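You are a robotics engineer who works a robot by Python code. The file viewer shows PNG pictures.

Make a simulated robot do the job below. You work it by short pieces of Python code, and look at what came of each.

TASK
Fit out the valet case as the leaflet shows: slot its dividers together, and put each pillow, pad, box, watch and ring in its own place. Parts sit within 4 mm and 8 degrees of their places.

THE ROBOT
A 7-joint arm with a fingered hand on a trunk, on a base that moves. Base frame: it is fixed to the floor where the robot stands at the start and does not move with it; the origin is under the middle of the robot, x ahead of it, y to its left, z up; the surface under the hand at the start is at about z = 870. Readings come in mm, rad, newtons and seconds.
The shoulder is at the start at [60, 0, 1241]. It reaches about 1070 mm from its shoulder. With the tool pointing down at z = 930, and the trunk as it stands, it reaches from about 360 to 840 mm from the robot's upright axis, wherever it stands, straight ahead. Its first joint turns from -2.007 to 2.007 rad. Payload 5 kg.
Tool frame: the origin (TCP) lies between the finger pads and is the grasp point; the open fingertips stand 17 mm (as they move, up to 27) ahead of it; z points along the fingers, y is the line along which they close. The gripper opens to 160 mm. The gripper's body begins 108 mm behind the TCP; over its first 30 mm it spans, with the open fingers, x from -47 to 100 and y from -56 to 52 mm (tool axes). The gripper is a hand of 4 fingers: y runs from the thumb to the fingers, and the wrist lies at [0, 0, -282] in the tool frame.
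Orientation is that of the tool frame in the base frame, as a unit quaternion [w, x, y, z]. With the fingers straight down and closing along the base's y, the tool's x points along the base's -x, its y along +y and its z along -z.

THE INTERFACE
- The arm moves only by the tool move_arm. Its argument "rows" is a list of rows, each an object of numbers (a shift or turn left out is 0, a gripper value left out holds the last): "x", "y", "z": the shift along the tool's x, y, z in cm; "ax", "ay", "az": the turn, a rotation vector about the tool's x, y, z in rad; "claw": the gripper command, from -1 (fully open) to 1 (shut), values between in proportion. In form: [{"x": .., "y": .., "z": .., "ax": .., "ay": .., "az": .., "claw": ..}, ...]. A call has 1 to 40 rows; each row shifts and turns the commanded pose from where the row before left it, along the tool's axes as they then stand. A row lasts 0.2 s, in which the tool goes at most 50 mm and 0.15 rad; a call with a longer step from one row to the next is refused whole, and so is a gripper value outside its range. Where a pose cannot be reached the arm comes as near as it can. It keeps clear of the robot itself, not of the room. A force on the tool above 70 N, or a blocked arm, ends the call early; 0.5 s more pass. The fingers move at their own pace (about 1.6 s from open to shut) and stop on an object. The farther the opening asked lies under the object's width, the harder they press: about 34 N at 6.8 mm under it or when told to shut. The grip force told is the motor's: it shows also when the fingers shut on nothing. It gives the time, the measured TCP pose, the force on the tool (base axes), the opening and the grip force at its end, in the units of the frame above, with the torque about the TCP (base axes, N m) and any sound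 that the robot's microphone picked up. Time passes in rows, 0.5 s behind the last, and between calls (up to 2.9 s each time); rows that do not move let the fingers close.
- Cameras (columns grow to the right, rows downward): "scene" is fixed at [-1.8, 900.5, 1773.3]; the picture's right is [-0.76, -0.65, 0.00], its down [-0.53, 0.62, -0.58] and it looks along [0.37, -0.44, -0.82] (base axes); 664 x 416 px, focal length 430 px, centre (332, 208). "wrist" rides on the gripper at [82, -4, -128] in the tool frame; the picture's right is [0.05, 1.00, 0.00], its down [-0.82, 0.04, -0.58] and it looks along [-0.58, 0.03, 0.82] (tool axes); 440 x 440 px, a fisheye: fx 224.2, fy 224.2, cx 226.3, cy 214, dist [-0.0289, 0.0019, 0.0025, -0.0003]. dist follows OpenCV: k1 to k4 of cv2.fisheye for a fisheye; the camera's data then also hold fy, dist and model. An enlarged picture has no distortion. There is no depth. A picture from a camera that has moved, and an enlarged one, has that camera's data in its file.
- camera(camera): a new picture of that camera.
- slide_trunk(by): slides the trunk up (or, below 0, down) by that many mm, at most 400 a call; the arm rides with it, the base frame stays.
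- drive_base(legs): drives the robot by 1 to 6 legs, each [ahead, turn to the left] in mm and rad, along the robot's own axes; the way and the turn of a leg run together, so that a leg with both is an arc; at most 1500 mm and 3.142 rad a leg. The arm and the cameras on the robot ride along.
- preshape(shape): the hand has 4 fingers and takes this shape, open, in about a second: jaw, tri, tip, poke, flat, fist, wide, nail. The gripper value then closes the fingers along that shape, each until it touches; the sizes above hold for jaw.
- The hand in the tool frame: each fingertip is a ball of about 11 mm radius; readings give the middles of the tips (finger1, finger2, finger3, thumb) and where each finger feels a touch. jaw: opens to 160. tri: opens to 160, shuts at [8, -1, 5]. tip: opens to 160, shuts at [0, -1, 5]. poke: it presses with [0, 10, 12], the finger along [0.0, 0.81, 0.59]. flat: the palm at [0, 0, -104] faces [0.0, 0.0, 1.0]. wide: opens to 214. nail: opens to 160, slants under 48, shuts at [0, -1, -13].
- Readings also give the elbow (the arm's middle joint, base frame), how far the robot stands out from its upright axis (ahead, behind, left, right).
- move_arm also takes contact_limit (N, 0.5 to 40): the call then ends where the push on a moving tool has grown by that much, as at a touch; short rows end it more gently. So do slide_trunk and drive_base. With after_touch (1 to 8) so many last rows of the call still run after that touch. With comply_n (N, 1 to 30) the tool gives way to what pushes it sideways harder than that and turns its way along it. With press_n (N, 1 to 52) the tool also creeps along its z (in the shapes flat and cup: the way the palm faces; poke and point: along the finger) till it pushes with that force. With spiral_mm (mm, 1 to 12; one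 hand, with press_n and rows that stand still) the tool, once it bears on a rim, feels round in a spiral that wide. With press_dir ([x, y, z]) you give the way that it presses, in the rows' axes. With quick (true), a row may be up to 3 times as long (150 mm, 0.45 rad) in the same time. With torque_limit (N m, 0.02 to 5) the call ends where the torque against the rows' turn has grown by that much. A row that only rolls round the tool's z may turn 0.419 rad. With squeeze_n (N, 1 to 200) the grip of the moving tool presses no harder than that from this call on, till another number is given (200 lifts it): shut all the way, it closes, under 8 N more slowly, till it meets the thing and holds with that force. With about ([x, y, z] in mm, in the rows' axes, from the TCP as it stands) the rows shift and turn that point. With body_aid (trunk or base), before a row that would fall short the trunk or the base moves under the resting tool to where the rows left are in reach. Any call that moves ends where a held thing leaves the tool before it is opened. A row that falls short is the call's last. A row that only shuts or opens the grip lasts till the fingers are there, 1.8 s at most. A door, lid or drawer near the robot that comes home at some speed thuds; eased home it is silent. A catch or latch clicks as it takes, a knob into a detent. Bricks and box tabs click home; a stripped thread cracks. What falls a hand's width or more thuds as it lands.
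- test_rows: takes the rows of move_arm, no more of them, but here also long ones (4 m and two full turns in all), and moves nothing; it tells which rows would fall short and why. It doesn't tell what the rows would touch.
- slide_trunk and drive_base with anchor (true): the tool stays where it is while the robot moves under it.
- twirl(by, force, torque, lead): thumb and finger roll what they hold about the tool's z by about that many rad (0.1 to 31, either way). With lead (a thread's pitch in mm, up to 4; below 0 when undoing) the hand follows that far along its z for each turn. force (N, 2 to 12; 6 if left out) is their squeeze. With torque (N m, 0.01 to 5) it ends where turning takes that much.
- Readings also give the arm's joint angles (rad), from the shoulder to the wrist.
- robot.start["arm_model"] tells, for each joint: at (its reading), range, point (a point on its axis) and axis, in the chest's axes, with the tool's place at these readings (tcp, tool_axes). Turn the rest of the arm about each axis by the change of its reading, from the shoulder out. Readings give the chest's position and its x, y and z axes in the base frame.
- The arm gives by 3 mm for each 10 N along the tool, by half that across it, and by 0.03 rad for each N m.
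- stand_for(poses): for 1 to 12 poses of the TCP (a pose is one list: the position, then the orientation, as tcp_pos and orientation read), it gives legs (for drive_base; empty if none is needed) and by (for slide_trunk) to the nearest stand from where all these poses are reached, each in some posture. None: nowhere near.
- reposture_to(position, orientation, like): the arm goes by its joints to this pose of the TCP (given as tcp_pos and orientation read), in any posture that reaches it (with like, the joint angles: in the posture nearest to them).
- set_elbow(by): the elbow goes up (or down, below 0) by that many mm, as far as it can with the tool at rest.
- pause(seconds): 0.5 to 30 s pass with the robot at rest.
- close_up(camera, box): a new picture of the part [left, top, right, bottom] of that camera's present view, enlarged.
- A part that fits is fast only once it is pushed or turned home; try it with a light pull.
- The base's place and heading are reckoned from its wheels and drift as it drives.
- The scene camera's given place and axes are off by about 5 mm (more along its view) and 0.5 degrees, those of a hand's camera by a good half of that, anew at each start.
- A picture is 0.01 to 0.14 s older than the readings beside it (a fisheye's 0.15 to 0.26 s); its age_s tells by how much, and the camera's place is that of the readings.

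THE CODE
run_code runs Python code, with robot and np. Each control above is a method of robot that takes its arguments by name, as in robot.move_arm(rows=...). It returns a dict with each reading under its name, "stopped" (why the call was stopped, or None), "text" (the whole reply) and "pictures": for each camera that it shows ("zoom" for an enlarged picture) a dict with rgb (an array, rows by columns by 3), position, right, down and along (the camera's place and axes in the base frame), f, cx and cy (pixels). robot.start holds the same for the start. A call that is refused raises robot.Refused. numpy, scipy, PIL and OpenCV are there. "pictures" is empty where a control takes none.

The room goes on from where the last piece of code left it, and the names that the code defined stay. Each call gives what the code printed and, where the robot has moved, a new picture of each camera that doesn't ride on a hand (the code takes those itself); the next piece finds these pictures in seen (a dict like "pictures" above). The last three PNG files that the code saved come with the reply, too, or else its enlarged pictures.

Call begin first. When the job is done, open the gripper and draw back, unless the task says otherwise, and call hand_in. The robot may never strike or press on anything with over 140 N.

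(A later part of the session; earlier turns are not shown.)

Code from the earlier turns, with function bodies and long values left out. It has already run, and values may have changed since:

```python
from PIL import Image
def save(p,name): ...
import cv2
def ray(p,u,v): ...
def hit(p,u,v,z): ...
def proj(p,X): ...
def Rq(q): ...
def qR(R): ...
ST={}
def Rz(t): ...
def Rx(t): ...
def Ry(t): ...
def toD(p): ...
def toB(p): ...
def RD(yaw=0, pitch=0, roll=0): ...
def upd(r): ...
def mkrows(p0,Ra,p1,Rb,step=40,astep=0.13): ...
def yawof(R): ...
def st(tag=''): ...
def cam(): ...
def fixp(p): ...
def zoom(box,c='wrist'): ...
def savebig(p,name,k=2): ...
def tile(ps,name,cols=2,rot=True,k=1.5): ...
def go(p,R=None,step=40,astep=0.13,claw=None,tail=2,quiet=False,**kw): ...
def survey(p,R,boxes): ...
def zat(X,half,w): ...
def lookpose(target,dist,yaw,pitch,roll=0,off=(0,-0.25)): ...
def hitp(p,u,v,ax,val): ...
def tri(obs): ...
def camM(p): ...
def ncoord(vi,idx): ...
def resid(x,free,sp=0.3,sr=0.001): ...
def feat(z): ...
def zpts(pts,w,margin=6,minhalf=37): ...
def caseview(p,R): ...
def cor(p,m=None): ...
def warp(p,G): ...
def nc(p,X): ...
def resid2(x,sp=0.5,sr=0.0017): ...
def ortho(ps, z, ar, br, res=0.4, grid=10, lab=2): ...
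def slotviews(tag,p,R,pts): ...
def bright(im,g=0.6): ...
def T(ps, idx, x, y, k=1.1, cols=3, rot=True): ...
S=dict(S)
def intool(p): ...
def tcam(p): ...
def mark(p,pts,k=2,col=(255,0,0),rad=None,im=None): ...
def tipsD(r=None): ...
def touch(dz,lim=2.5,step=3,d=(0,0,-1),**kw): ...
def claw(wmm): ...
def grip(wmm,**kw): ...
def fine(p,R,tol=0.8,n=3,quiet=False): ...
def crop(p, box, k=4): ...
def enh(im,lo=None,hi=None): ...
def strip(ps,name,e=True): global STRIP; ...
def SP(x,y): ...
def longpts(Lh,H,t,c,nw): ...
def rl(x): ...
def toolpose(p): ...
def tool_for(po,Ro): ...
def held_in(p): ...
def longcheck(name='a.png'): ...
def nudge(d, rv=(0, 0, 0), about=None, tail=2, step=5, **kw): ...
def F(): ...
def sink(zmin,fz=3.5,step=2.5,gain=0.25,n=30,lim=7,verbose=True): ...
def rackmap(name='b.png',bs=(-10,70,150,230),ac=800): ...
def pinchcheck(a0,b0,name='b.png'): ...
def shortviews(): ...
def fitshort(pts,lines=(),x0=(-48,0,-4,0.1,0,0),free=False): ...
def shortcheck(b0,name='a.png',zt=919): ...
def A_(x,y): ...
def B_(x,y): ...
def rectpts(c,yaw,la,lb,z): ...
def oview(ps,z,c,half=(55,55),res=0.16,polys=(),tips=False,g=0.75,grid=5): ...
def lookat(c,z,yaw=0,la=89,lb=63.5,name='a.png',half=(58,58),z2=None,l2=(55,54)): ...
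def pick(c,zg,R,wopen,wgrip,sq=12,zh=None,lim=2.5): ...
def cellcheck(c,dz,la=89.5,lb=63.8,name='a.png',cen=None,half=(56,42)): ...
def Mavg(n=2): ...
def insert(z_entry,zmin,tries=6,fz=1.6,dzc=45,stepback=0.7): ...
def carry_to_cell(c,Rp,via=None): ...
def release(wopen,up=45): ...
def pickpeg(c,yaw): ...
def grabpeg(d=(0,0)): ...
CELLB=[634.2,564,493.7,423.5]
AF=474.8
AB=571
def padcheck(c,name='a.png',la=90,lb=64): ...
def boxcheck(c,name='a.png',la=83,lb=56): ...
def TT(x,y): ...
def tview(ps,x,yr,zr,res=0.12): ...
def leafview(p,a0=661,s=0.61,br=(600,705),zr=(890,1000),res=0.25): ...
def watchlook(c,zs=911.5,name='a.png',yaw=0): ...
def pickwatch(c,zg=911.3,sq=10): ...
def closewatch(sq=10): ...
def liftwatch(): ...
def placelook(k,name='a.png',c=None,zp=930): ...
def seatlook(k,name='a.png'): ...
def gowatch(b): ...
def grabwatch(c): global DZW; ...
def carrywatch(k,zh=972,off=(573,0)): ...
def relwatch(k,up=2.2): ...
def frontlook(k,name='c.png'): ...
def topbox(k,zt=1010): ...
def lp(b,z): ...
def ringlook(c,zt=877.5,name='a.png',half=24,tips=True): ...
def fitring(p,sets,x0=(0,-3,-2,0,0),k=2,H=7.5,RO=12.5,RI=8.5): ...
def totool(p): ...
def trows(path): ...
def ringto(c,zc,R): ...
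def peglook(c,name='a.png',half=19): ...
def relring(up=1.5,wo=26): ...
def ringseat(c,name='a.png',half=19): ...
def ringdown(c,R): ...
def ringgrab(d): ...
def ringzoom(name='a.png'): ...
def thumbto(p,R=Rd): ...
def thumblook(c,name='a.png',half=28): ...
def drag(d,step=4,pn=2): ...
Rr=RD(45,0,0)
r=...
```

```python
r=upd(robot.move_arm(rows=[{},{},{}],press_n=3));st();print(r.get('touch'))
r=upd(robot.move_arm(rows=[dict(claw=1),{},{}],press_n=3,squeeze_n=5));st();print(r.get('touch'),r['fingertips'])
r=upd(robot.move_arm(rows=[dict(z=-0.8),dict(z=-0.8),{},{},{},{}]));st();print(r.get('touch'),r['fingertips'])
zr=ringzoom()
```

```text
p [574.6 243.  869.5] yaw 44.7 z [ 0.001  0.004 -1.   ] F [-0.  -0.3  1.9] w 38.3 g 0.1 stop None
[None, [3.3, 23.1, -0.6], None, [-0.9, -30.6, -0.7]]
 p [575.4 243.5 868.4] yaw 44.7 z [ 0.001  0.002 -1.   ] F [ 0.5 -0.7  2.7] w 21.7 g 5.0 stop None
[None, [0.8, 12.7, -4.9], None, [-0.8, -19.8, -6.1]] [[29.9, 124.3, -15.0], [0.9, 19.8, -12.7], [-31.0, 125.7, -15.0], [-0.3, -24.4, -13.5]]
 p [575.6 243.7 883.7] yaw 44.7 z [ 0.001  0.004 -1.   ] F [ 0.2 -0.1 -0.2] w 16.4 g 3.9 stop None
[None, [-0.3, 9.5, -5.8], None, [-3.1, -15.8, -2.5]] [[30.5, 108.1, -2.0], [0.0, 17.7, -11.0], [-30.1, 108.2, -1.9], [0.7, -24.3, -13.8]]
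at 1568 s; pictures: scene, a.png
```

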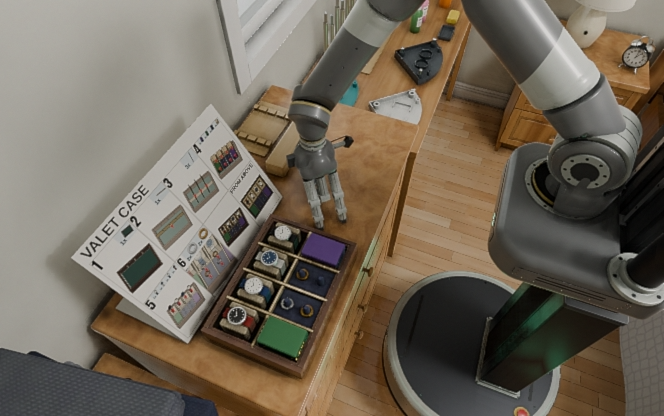

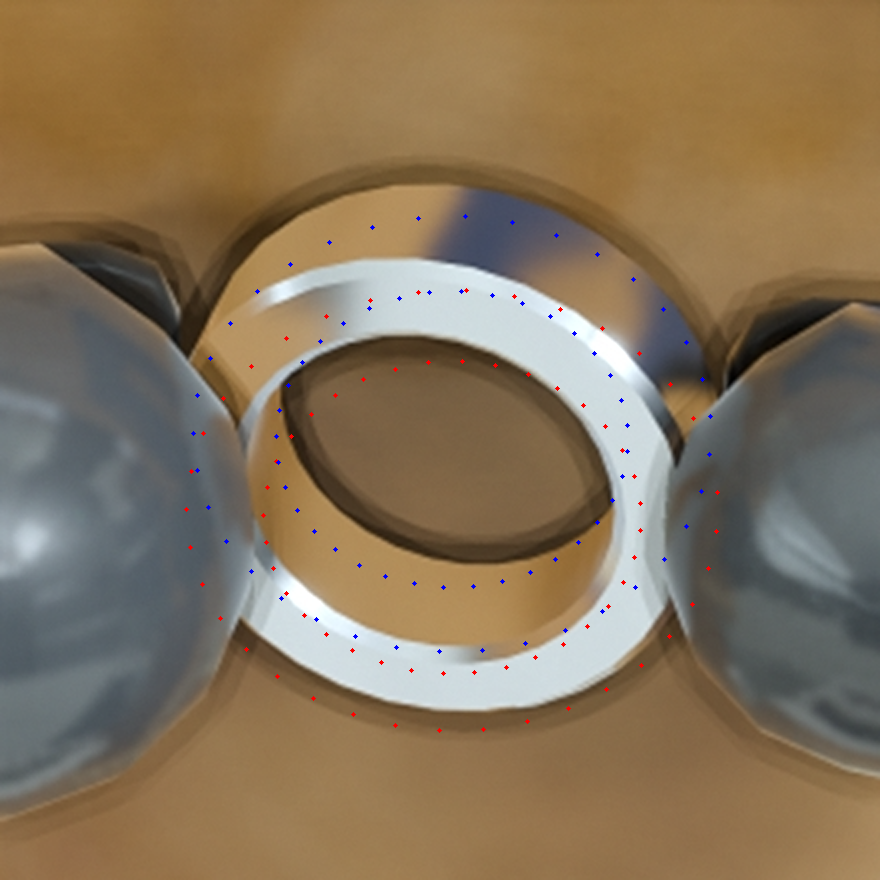

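```python
sets={'ti':[(280,385),(330,347),(410,335),(490,352),(560,395),(600,445),(617,510),(600,585),(545,635),(460,652),(360,632),(290,580)],
'to':[(260,640),(360,692),(470,712),(570,695),(645,645),(270,292),(380,258),(470,265),(560,305),(650,390)],
'bi':[(283,410),(315,480),(390,540),(480,563),(560,548),(605,520)],
'bo':[(230,280),(320,207),(430,184),(530,203),(620,260),(695,355)]}
x,e=fitring(tcam(zr),sets);print(x[:3].round(2),np.degrees(x[3:]).round(1),e)
RC=x[:3].copy();RT=tuple(np.degrees(x[3:]))
go(ST['p']+[0,0,25],step=5,quiet=True,tail=0);go(np.r_[ST['p'][:2],992],step=10,quiet=True);print(ST['r'].get('touch'))
Rq_=RD(57,-RT[1]*0.8,9)
go(ringto((453,492.7),994,Rq_),Rq_,step=15,astep=0.08);print(ST['r'].get('touch'))
go(ringto((453,492.7),960,Rq_),Rq_,step=8,quiet=True)
fine(ringto((453,492.7),950,Rq_),Rq_,tol=1.3);print(tipsD().round(0))
r=touch(9,lim=1.4,step=2);r=upd(robot.move_arm(rows=[{},{}]));st();print(r.get('touch'))
zz=peglook((453,493))
```

```text
[-0.53 -2.8  -2.42] [-12.2   0.3] 1.3131679280031083
[None, [-1.2, 9.8, -5.3], None, [-3.3, -15.2, -2.1]]
 p [448.  493.9 988.4] yaw 57.1 z [ 0.137 -0.08  -0.987] F [-0.2  0.4 -0.2] w 16.4 g 5.0 stop None
[None, [-0.3, 9.4, -4.0], None, [-2.4, -15.1, -2.2]]
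 p [450.5 492.8 948.1] yaw 57.0 z [ 0.137 -0.087 -0.987] F [-0.2 -0.1 -0.2] w 16.4 g 4.8 stop None
[[350. 522. 931.]
 [435. 503. 957.]
 [384. 572. 930.]
 [468. 480. 966.]]
 p [451.8 493.6 938.9] yaw 57.0 z [ 0.137 -0.087 -0.987] F [-0.1 -0.1 -0.2] w 16.4 g 5.5 stop None
[None, [-1.1, 9.9, -5.1], None, [-3.2, -15.6, -2.1]]
ring centre [452.3 493.7 941. ]
at 1582 s; pictures: scene, a.png
```

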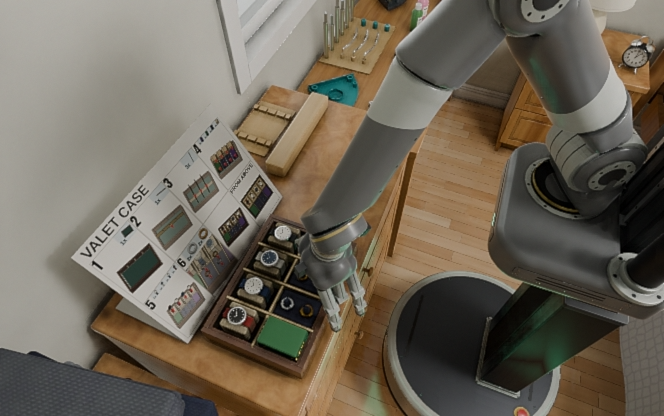

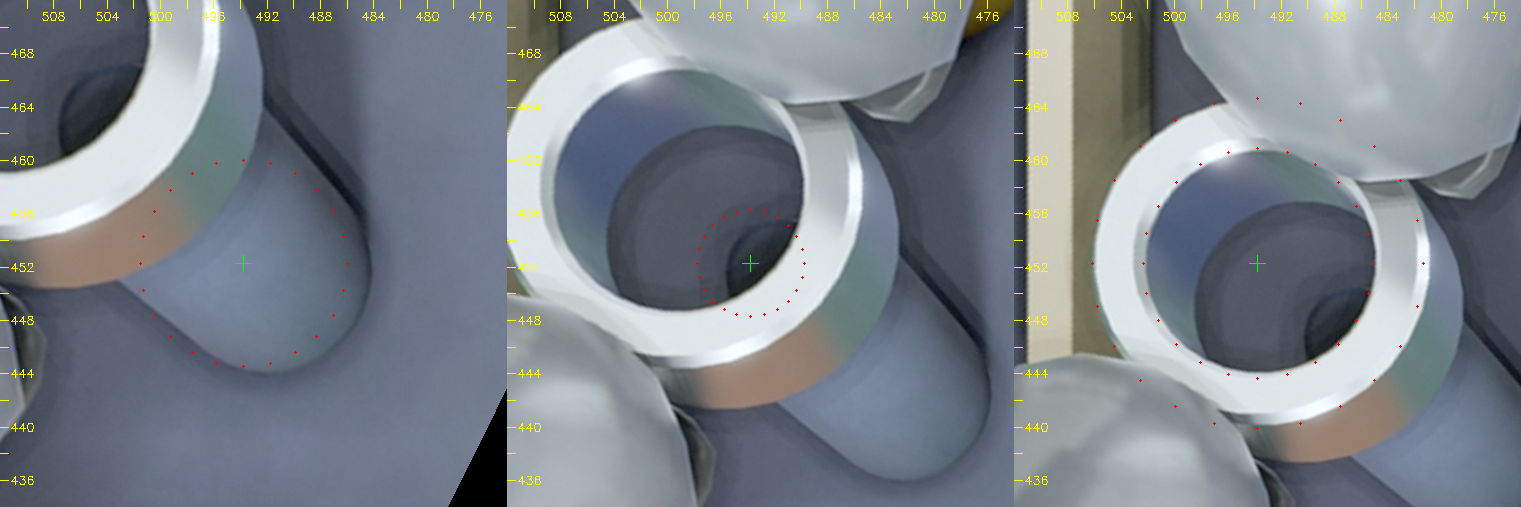

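```python
nudge([-0.6,-1.6,0],quiet=True)
r=sink(931,fz=0.8,step=2,n=5,lim=1.5)
st();print(r.get('touch'))
zz=peglook((453,493))
```

```text
[450.7 491.2 936.8] [-0.3 -0.1 -0.6] [0.01 0.04 0.03] 16.4 
[450.  492.7 935.5] [-0.3  0.1 -0.4] [-0.03 -0.01  0.02] 16.4 
[450.4 491.2 933.3] [ 0.1 -0.2 -0.6] [ 0.02 -0.02  0.  ] 16.4 
[451.  492.  931.6] [ 0.2 -0.3 -0.6] [0.03 0.   0.  ] 16.4 
[451.9 492.4 929.6] [-0.1 -0.1 -0.1] [0.   0.   0.03] 16.4 
 p [451.9 492.4 929.6] yaw 57.0 z [ 0.137 -0.087 -0.987] F [-0.1 -0.1 -0.1] w 16.4 g 4.8 stop None
[None, [-1.3, 10.3, -5.6], None, [-2.7, -16.4, -2.8]]
ring centre [453.2 491.9 932.2]
at 1589 s; pictures: scene, a.png
```

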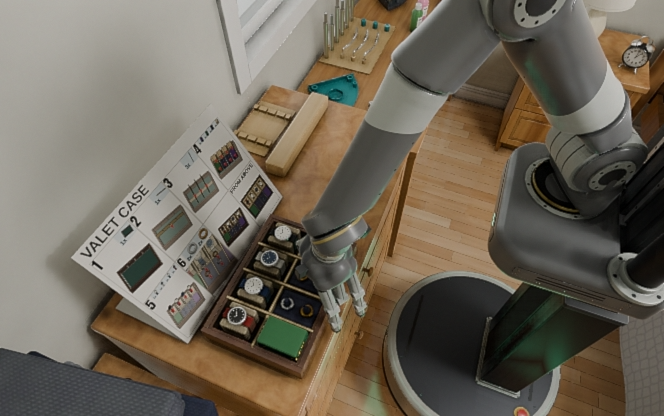

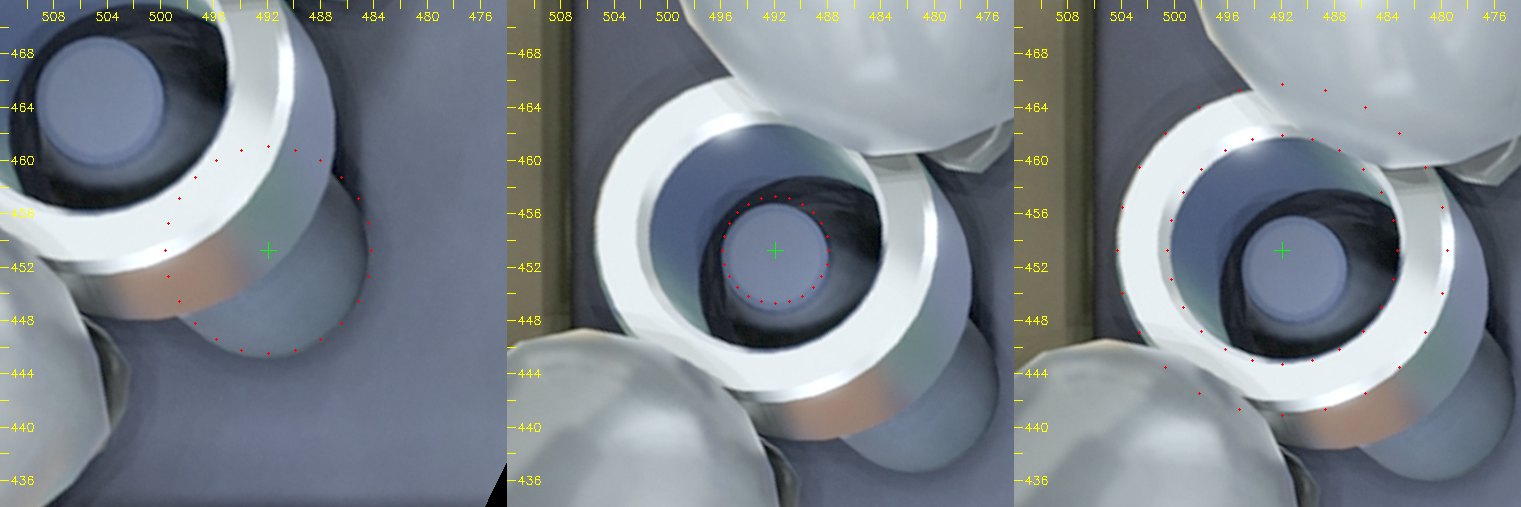

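```python
nudge([-0.4,0.2,0],quiet=True)
r=sink(922.5,fz=0.6,step=1.6,n=7,lim=1.5)
st();print(r.get('touch'))
zz=peglook((453,493),name='b.png')
if ST['p'][2]<927:
    relring(up=0.8,wo=25)
    zz=ringseat((452.8,492.2))
```

```text
[450.9 491.8 927.5] [-0.1 -0.1 -0.4] [0.   0.   0.02] 16.4 
[449.6 491.9 926. ] [-0.1 -0.2 -0. ] [ 0.01 -0.03  0.03] 16.4 
[450.3 491.2 924.4] [-0.   0.2 -0.1] [-0.    0.02 -0.01] 16.4 
[449.5 491.8 923.7] [ 0.  -0.2 -0.1] [0.01 0.01 0.01] 16.4 
[450.1 492.6 922.3] [ 0.1 -0.4 -0.1] [ 0.04 -0.01  0.06] 16.4 
 p [450.1 492.6 922.3] yaw 57.0 z [ 0.137 -0.087 -0.987] F [ 0.1 -0.4 -0.1] w 16.4 g 4.7 stop None
[None, [-1.3, 9.4, -5.6], None, [-3.0, -15.8, -2.1]]
ring centre [451.4 492.7 924.4]
 p [448.7 492.7 922.8] yaw 57.0 z [ 0.137 -0.087 -0.987] F [-0.1 -0.  -0. ] w 23.9 g 0.1 stop None
None None
 p [448.9 491.9 967.5] yaw 57.0 z [ 0.137 -0.087 -0.987] F [ 0.  -0.3  0.3] w 24.4 g 0.1 stop None
at 1600 s; pictures: scene, b.png, a.png
```

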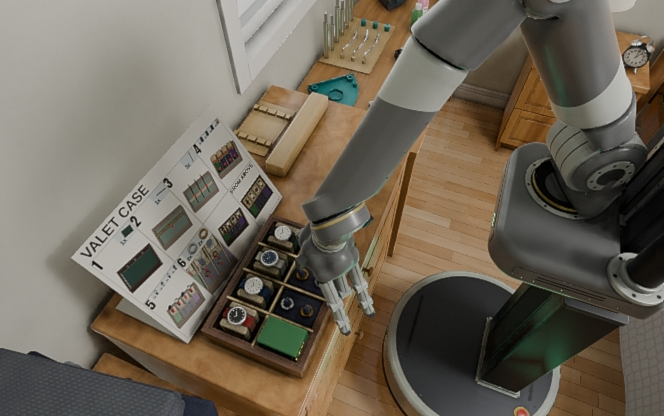

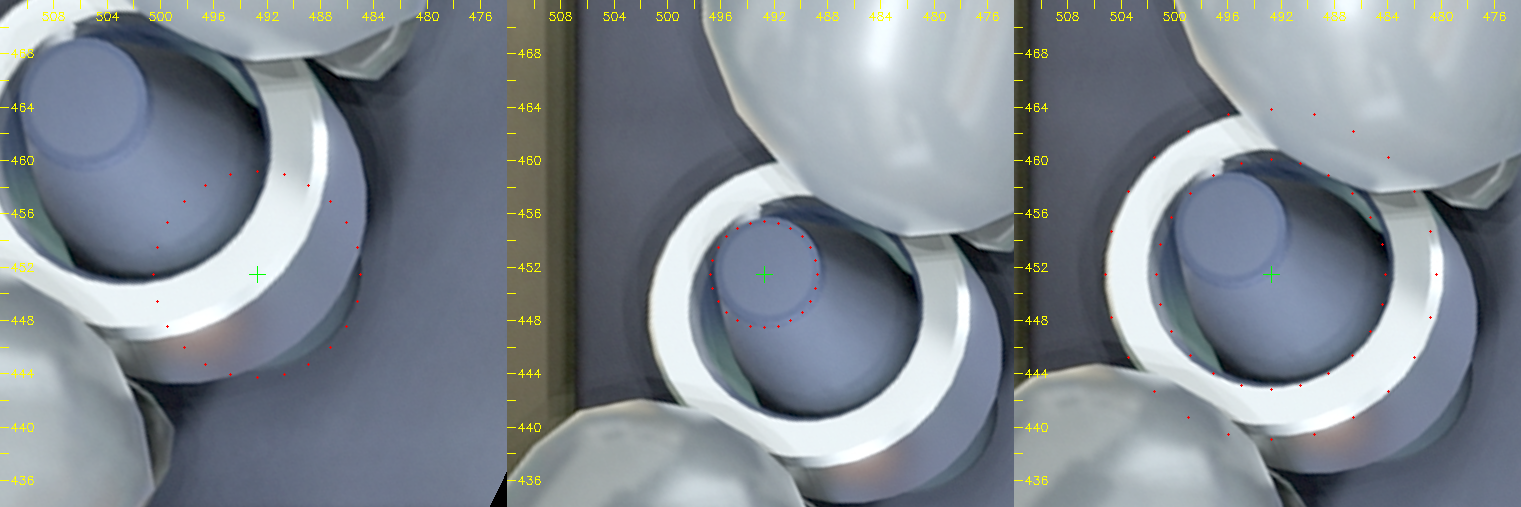

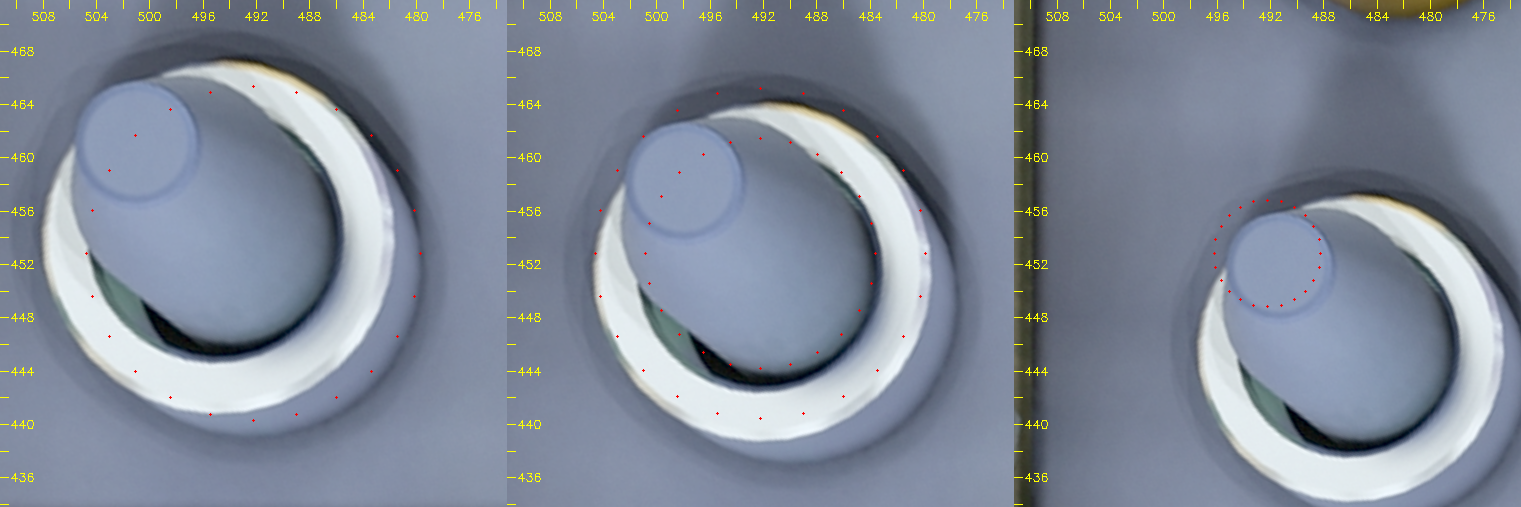

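```python
go(np.r_[ST['p'][:2],1030],RD(57,0,0),step=15,quiet=True,tail=0)
upd(robot.preshape(shape='jaw'))
go([540,528,1110],RD(0,0,0),step=20,tail=3)
w=cam();zz=zpts(rectpts((524,528.5),0,235,320,925),cor(w),minhalf=20)
im=oview([zz],925,(524,528.5),(120,165),res=0.24,g=0.65,grid=10)
Image.fromarray(im).save('a.png')
ims=[]
for k in range(4):
    go([AF+78,CELLB[k]+4,1020],RD(0,0,0),step=25,tail=3,quiet=True)
    w=cam();z_=zpts(rectpts((AF,CELLB[k]),0,110,84,922),cor(w),minhalf=20)
    ims.append(oview([z_],929 if k in(0,3) else 917.5,(AF,CELLB[k]),(56,42),res=0.2,polys=[],g=0.6,grid=5))
tile(ims,'b.png',cols=4,rot=False,k=1)
```

```text
p [ 539.3  525.7 1111.4] yaw -0.4 z [-0.001  0.004 -1.   ] F [ 0.3 -0.   0.2] w 159.6 g 0.1 stop None
at 1611 s; pictures: scene, a.png, b.png
```

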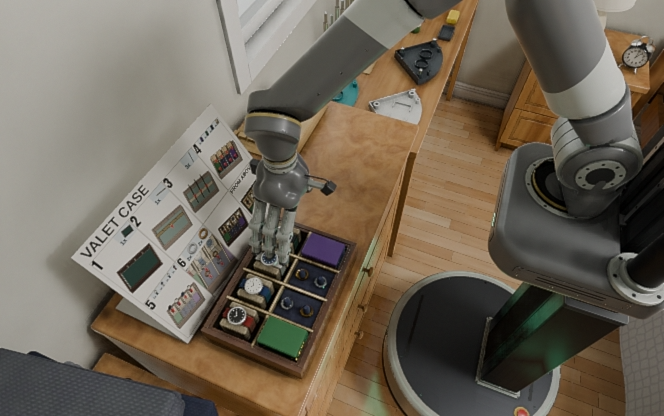

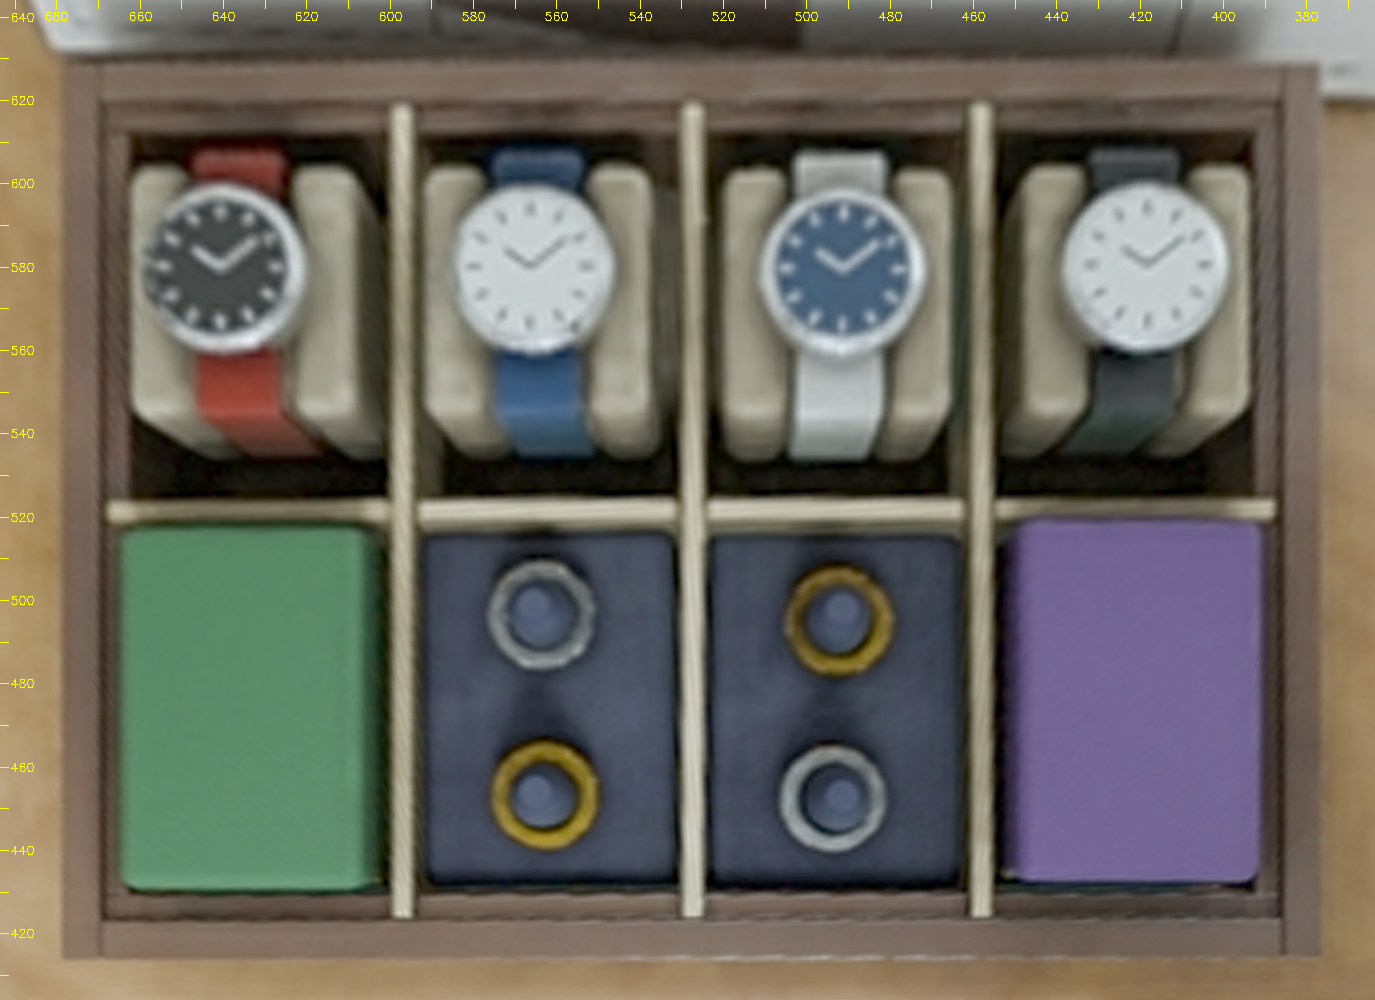

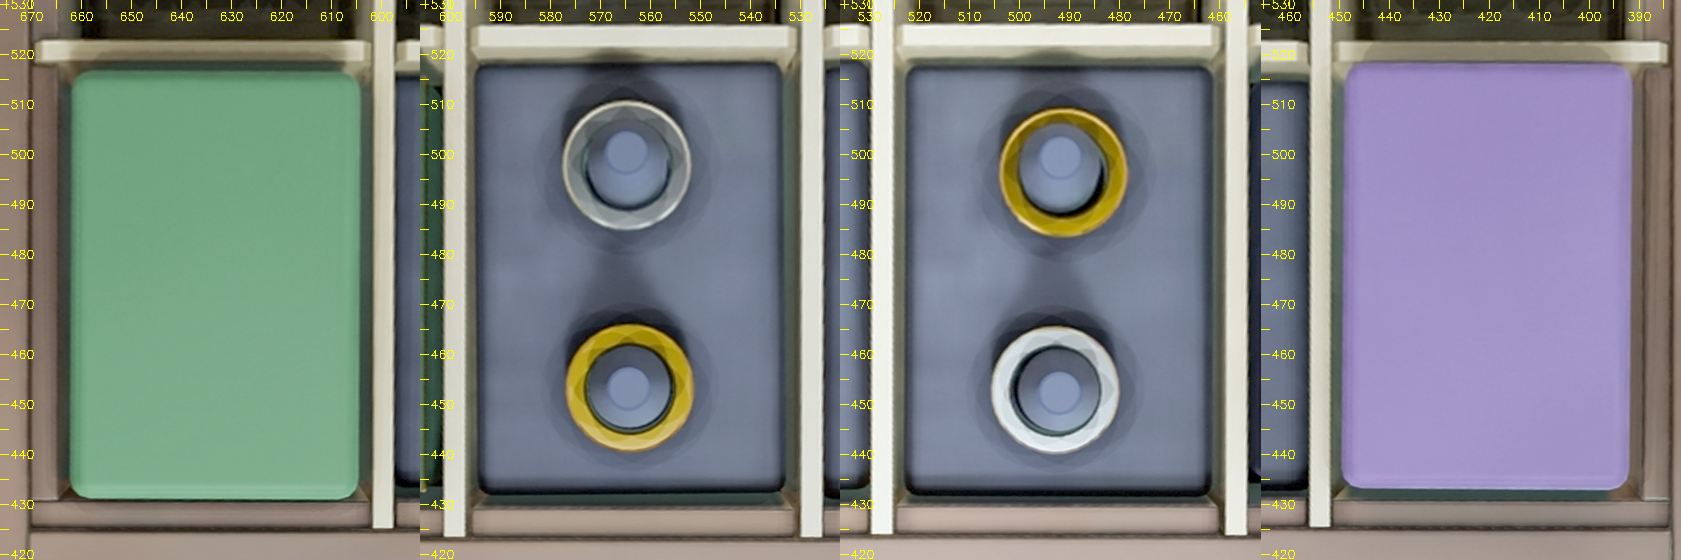

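```python
ims=[];ims2=[]
for k in (3,2,1,0):
    go([640,CELLB[k]+4,1050],RD(0,0,0),step=25,tail=3,quiet=True)
    w=cam();z_=zpts(rectpts((AB,CELLB[k]),0,112,84,928),cor(w),minhalf=20)
    ims.append(oview([z_],919,(AB,CELLB[k]),(56,42),res=0.2,g=0.7,grid=5))
    ims2.append(oview([z_],931,(AB,CELLB[k]),(56,42),res=0.2,polys=[rectpts((573,CELLB[k]),0,61,20,931)],g=0.7,grid=5))
tile(ims[::-1]+ims2[::-1],'a.png',cols=4,rot=False,k=1)
go([520,500,1100],RD(0,0,0),step=30,quiet=True,tail=0)
go([430,150,1130],RD(0,0,0),step=35)
r=upd(robot.move_arm(rows=[dict(claw=-1),{},{}],squeeze_n=200));st()
zs=zoom([190,205,370,385],'scene');savebig(zs,'b.png',2)
```

```text
p [ 429.7  153.4 1135. ] yaw -0.2 z [-0.003 -0.006 -1.   ] F [-0.7 -1.   0. ] w 159.6 g 0.0 stop None
 p [ 429.6  153.2 1135. ] yaw -0.2 z [-0.005 -0.007 -1.   ] F [-0.  -0.1  0. ] w 159.6 g 0.0 stop None
at 1622 s; pictures: scene, a.png, b.png
```

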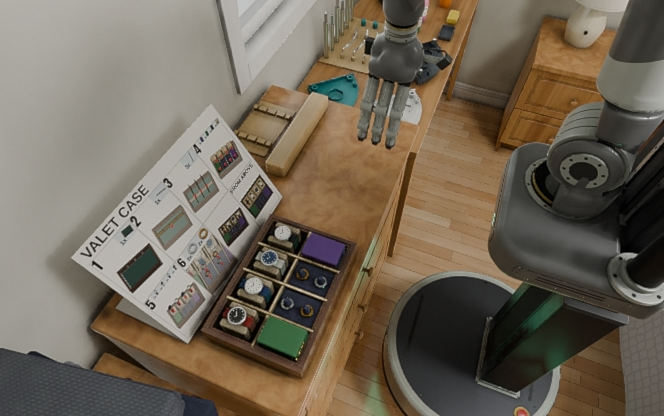

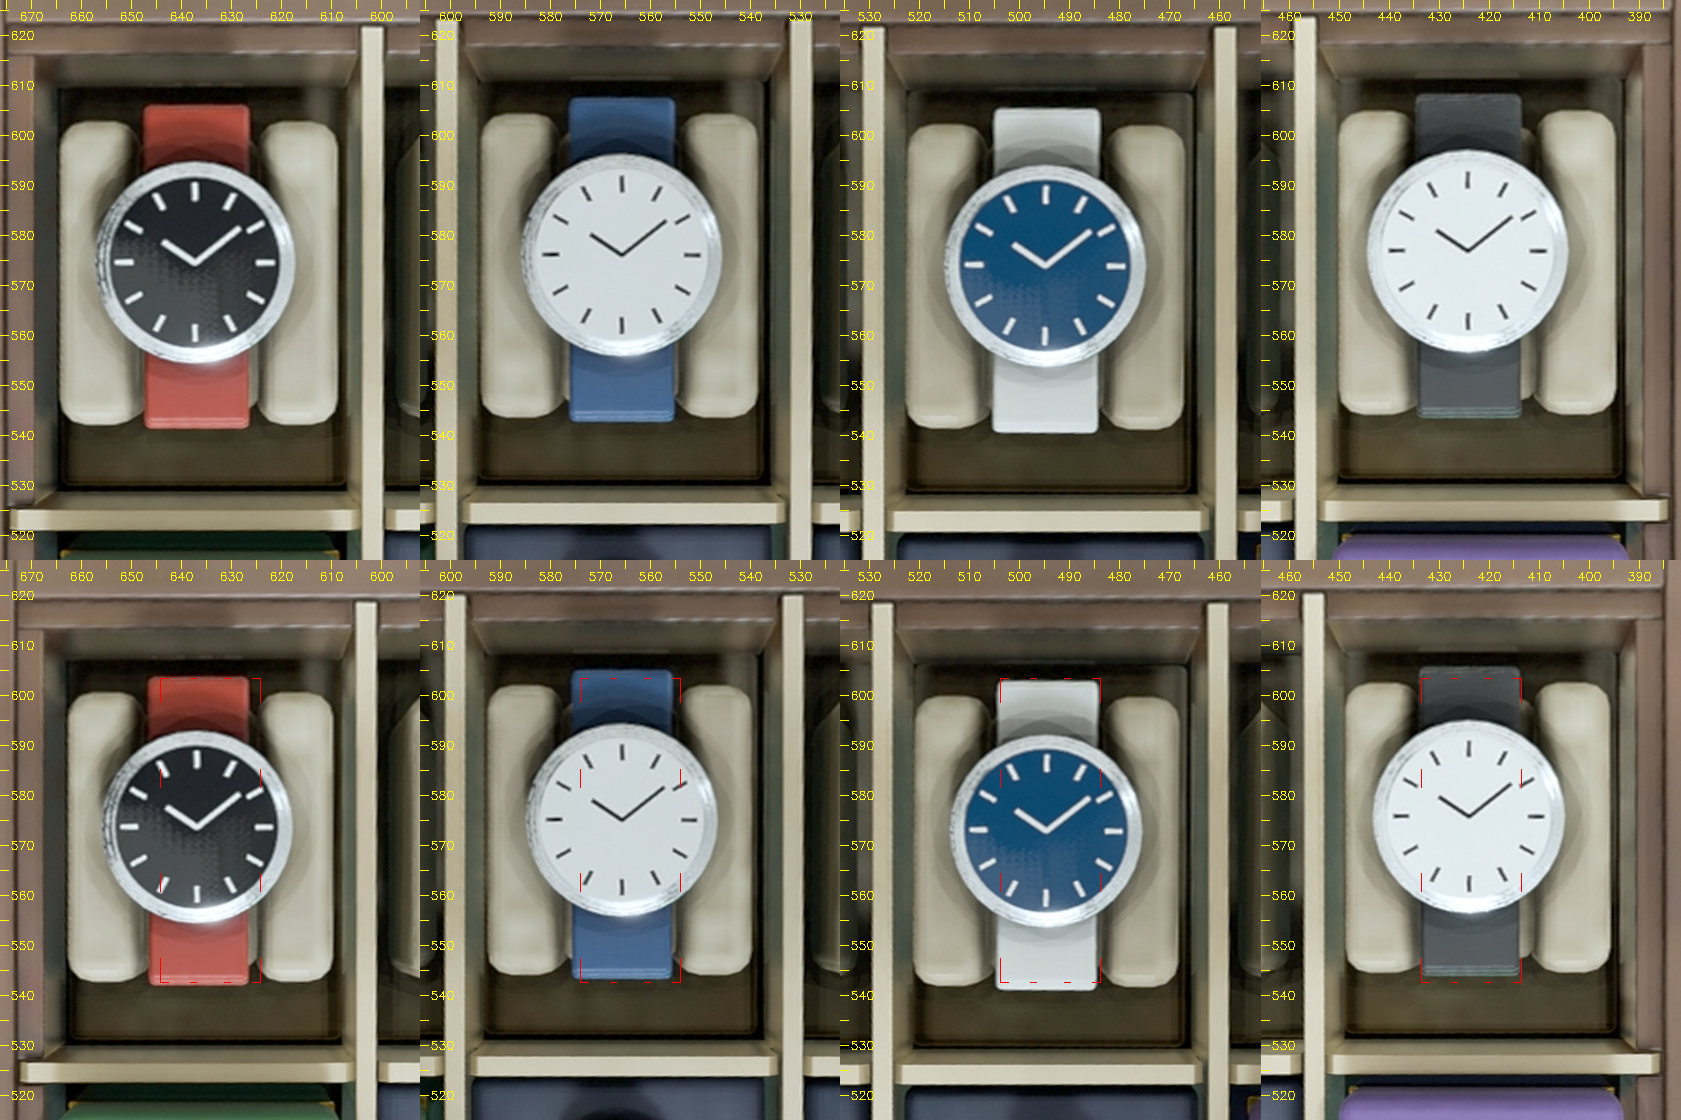

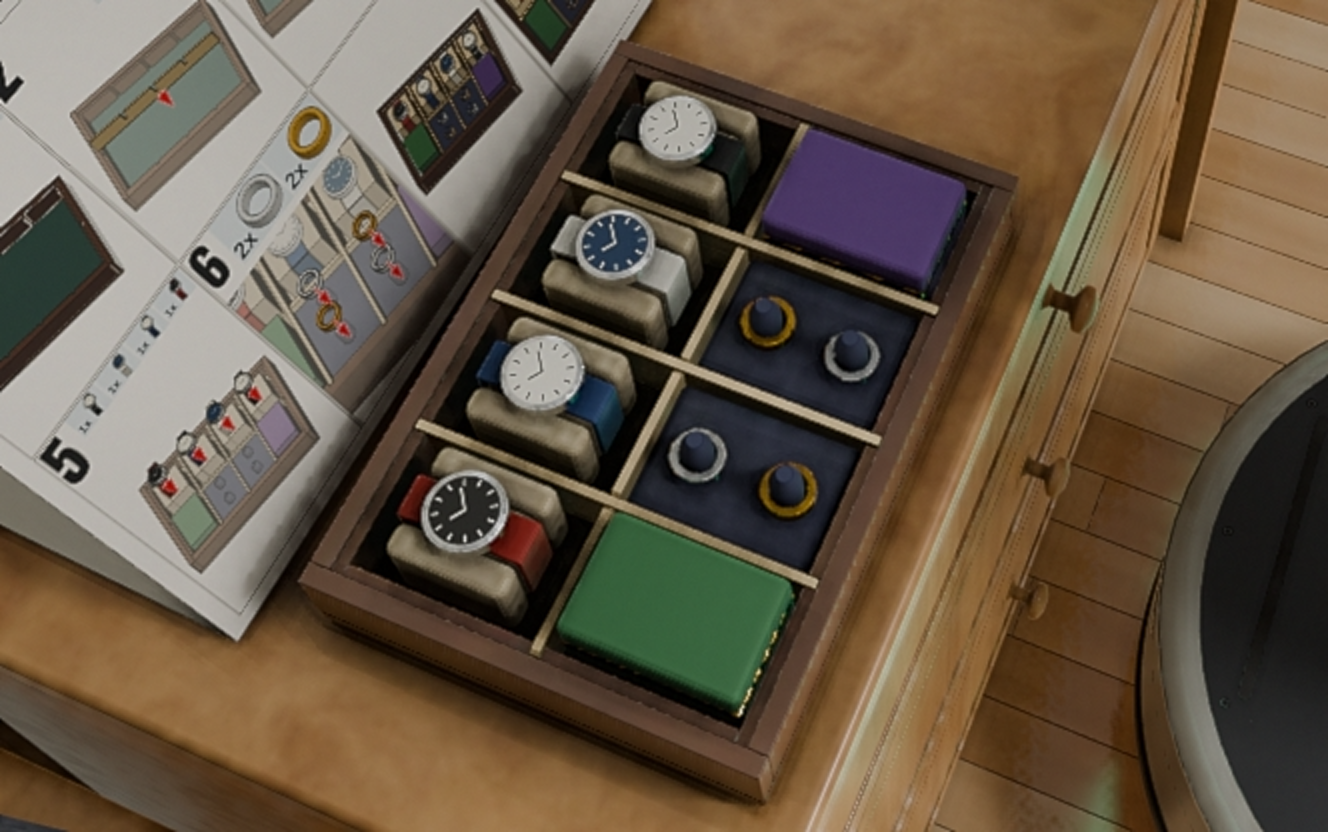

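```python
s0=np.asarray(robot.start['pictures']['scene']['rgb']).astype(np.uint8);s1=np.asarray(robot.camera(camera='scene')['pictures']['scene']['rgb']).astype(np.uint8)
d=np.clip(np.abs(s0.astype(int)-s1.astype(int))*3,0,255).astype(np.uint8)
bl=(0.5*s0+0.5*s1).astype(np.uint8)
tile([s0,s1,bl,d],'a.png',cols=2,rot=False,k=1.2)
r=upd(robot.pause(seconds=2));st();print(r.get('touch'),r['shape'])
```

```text
p [ 429.6  153.2 1135. ] yaw -0.2 z [-0.005 -0.007 -1.   ] F [-0.1 -0.1 -0. ] w 159.6 g 0.0 stop None
None jaw
at 1624 s; pictures: scene, a.png
```

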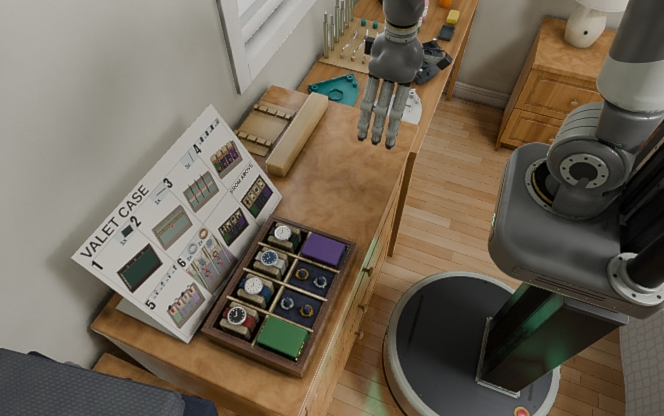

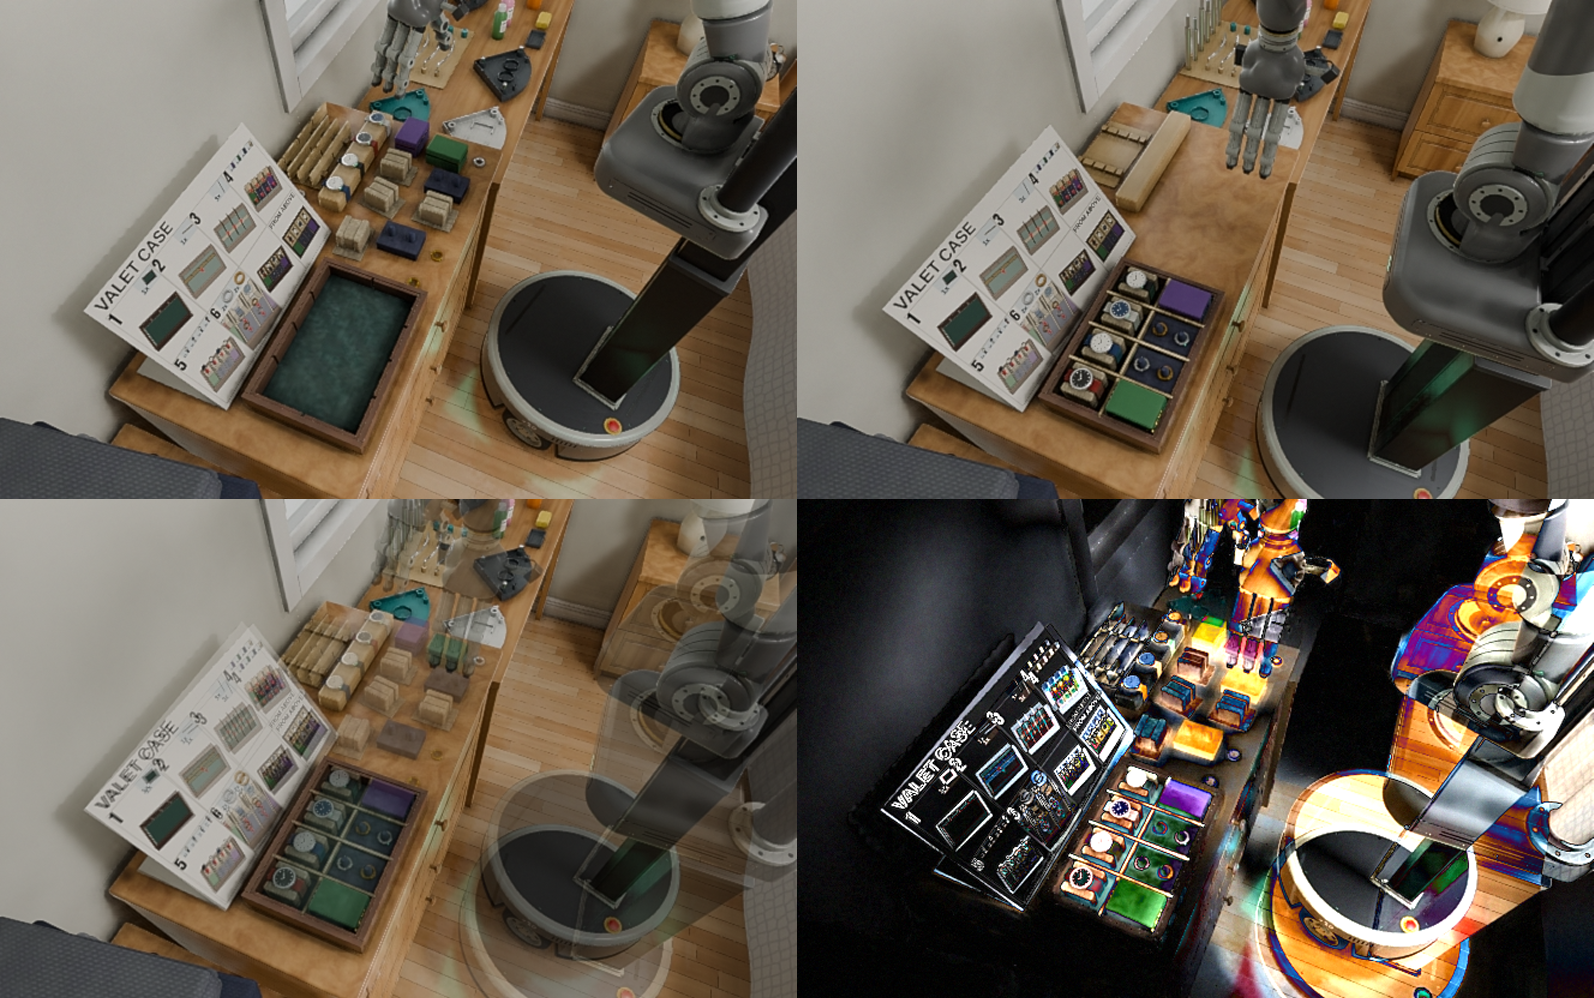

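```python
def leafscene(img,a0=655):
    p=dict(S);p['rgb']=img;p['cor']=True
    B=np.arange(730,260,-0.5);Z=np.arange(1140,860,-0.5*0.854)
    gb,gz=np.meshgrid(B,Z);G=np.dstack([a0+0.61*(gz-870),gb,gz])
    return warp(p,G)[0]
g0=cv2.cvtColor(s0,cv2.COLOR_RGB2GRAY).astype(np.float32);g1=cv2.cvtColor(s1,cv2.COLOR_RGB2GRAY).astype(np.float32)
def onplane(u,v,a0=661):
    d=ray(S,u,v);o=np.array(S['position'],float);t=(a0+0.61*(o[2]-870)-o[0])/(d[0]-0.61*d[2]);return o+t*d
for name,(u,v) in {'left low':(172,315),'left top':(100,258),'mid':(200,190),'right top':(218,158),'right low':(254,195)}.items():
    T0=g0[v-14:v+15,u-14:u+15];A=g1[v-26:v+27,u-26:u+27]
    big=lambda x:cv2.resize(x,None,fx=4,fy=4,interpolation=cv2.INTER_CUBIC)
    m=cv2.matchTemplate(big(A),big(T0),cv2.TM_CCOEFF_NORMED);_,sc,_,loc=cv2.minMaxLoc(m);du,dv=loc[0]/4-12,loc[1]/4-12
    X=onplane(u,v);Y=hit(S,u+du,v+dv,X[2]);print(name,X.round(0),'shift',(Y-X).round(1),round(sc,2))
```

```text
left low [700. 683. 933.] shift [-1.8  2.7 -0. ] 0.98
left top [ 798.  677. 1095.] shift [-1.9 -2.4  0. ] 0.96
mid [ 759.  441. 1031.] shift [-13.7  -0.5   0. ] 0.97
right top [ 765.  353. 1041.] shift [-18.2  -0.2   0. ] 0.97
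right low [696. 345. 927.] shift [-18.3   3.1  -0. ] 0.97
at 1624 s; pictures: none, as the robot has not moved
```

Request:
hand_in()

```text
Handed in.
```

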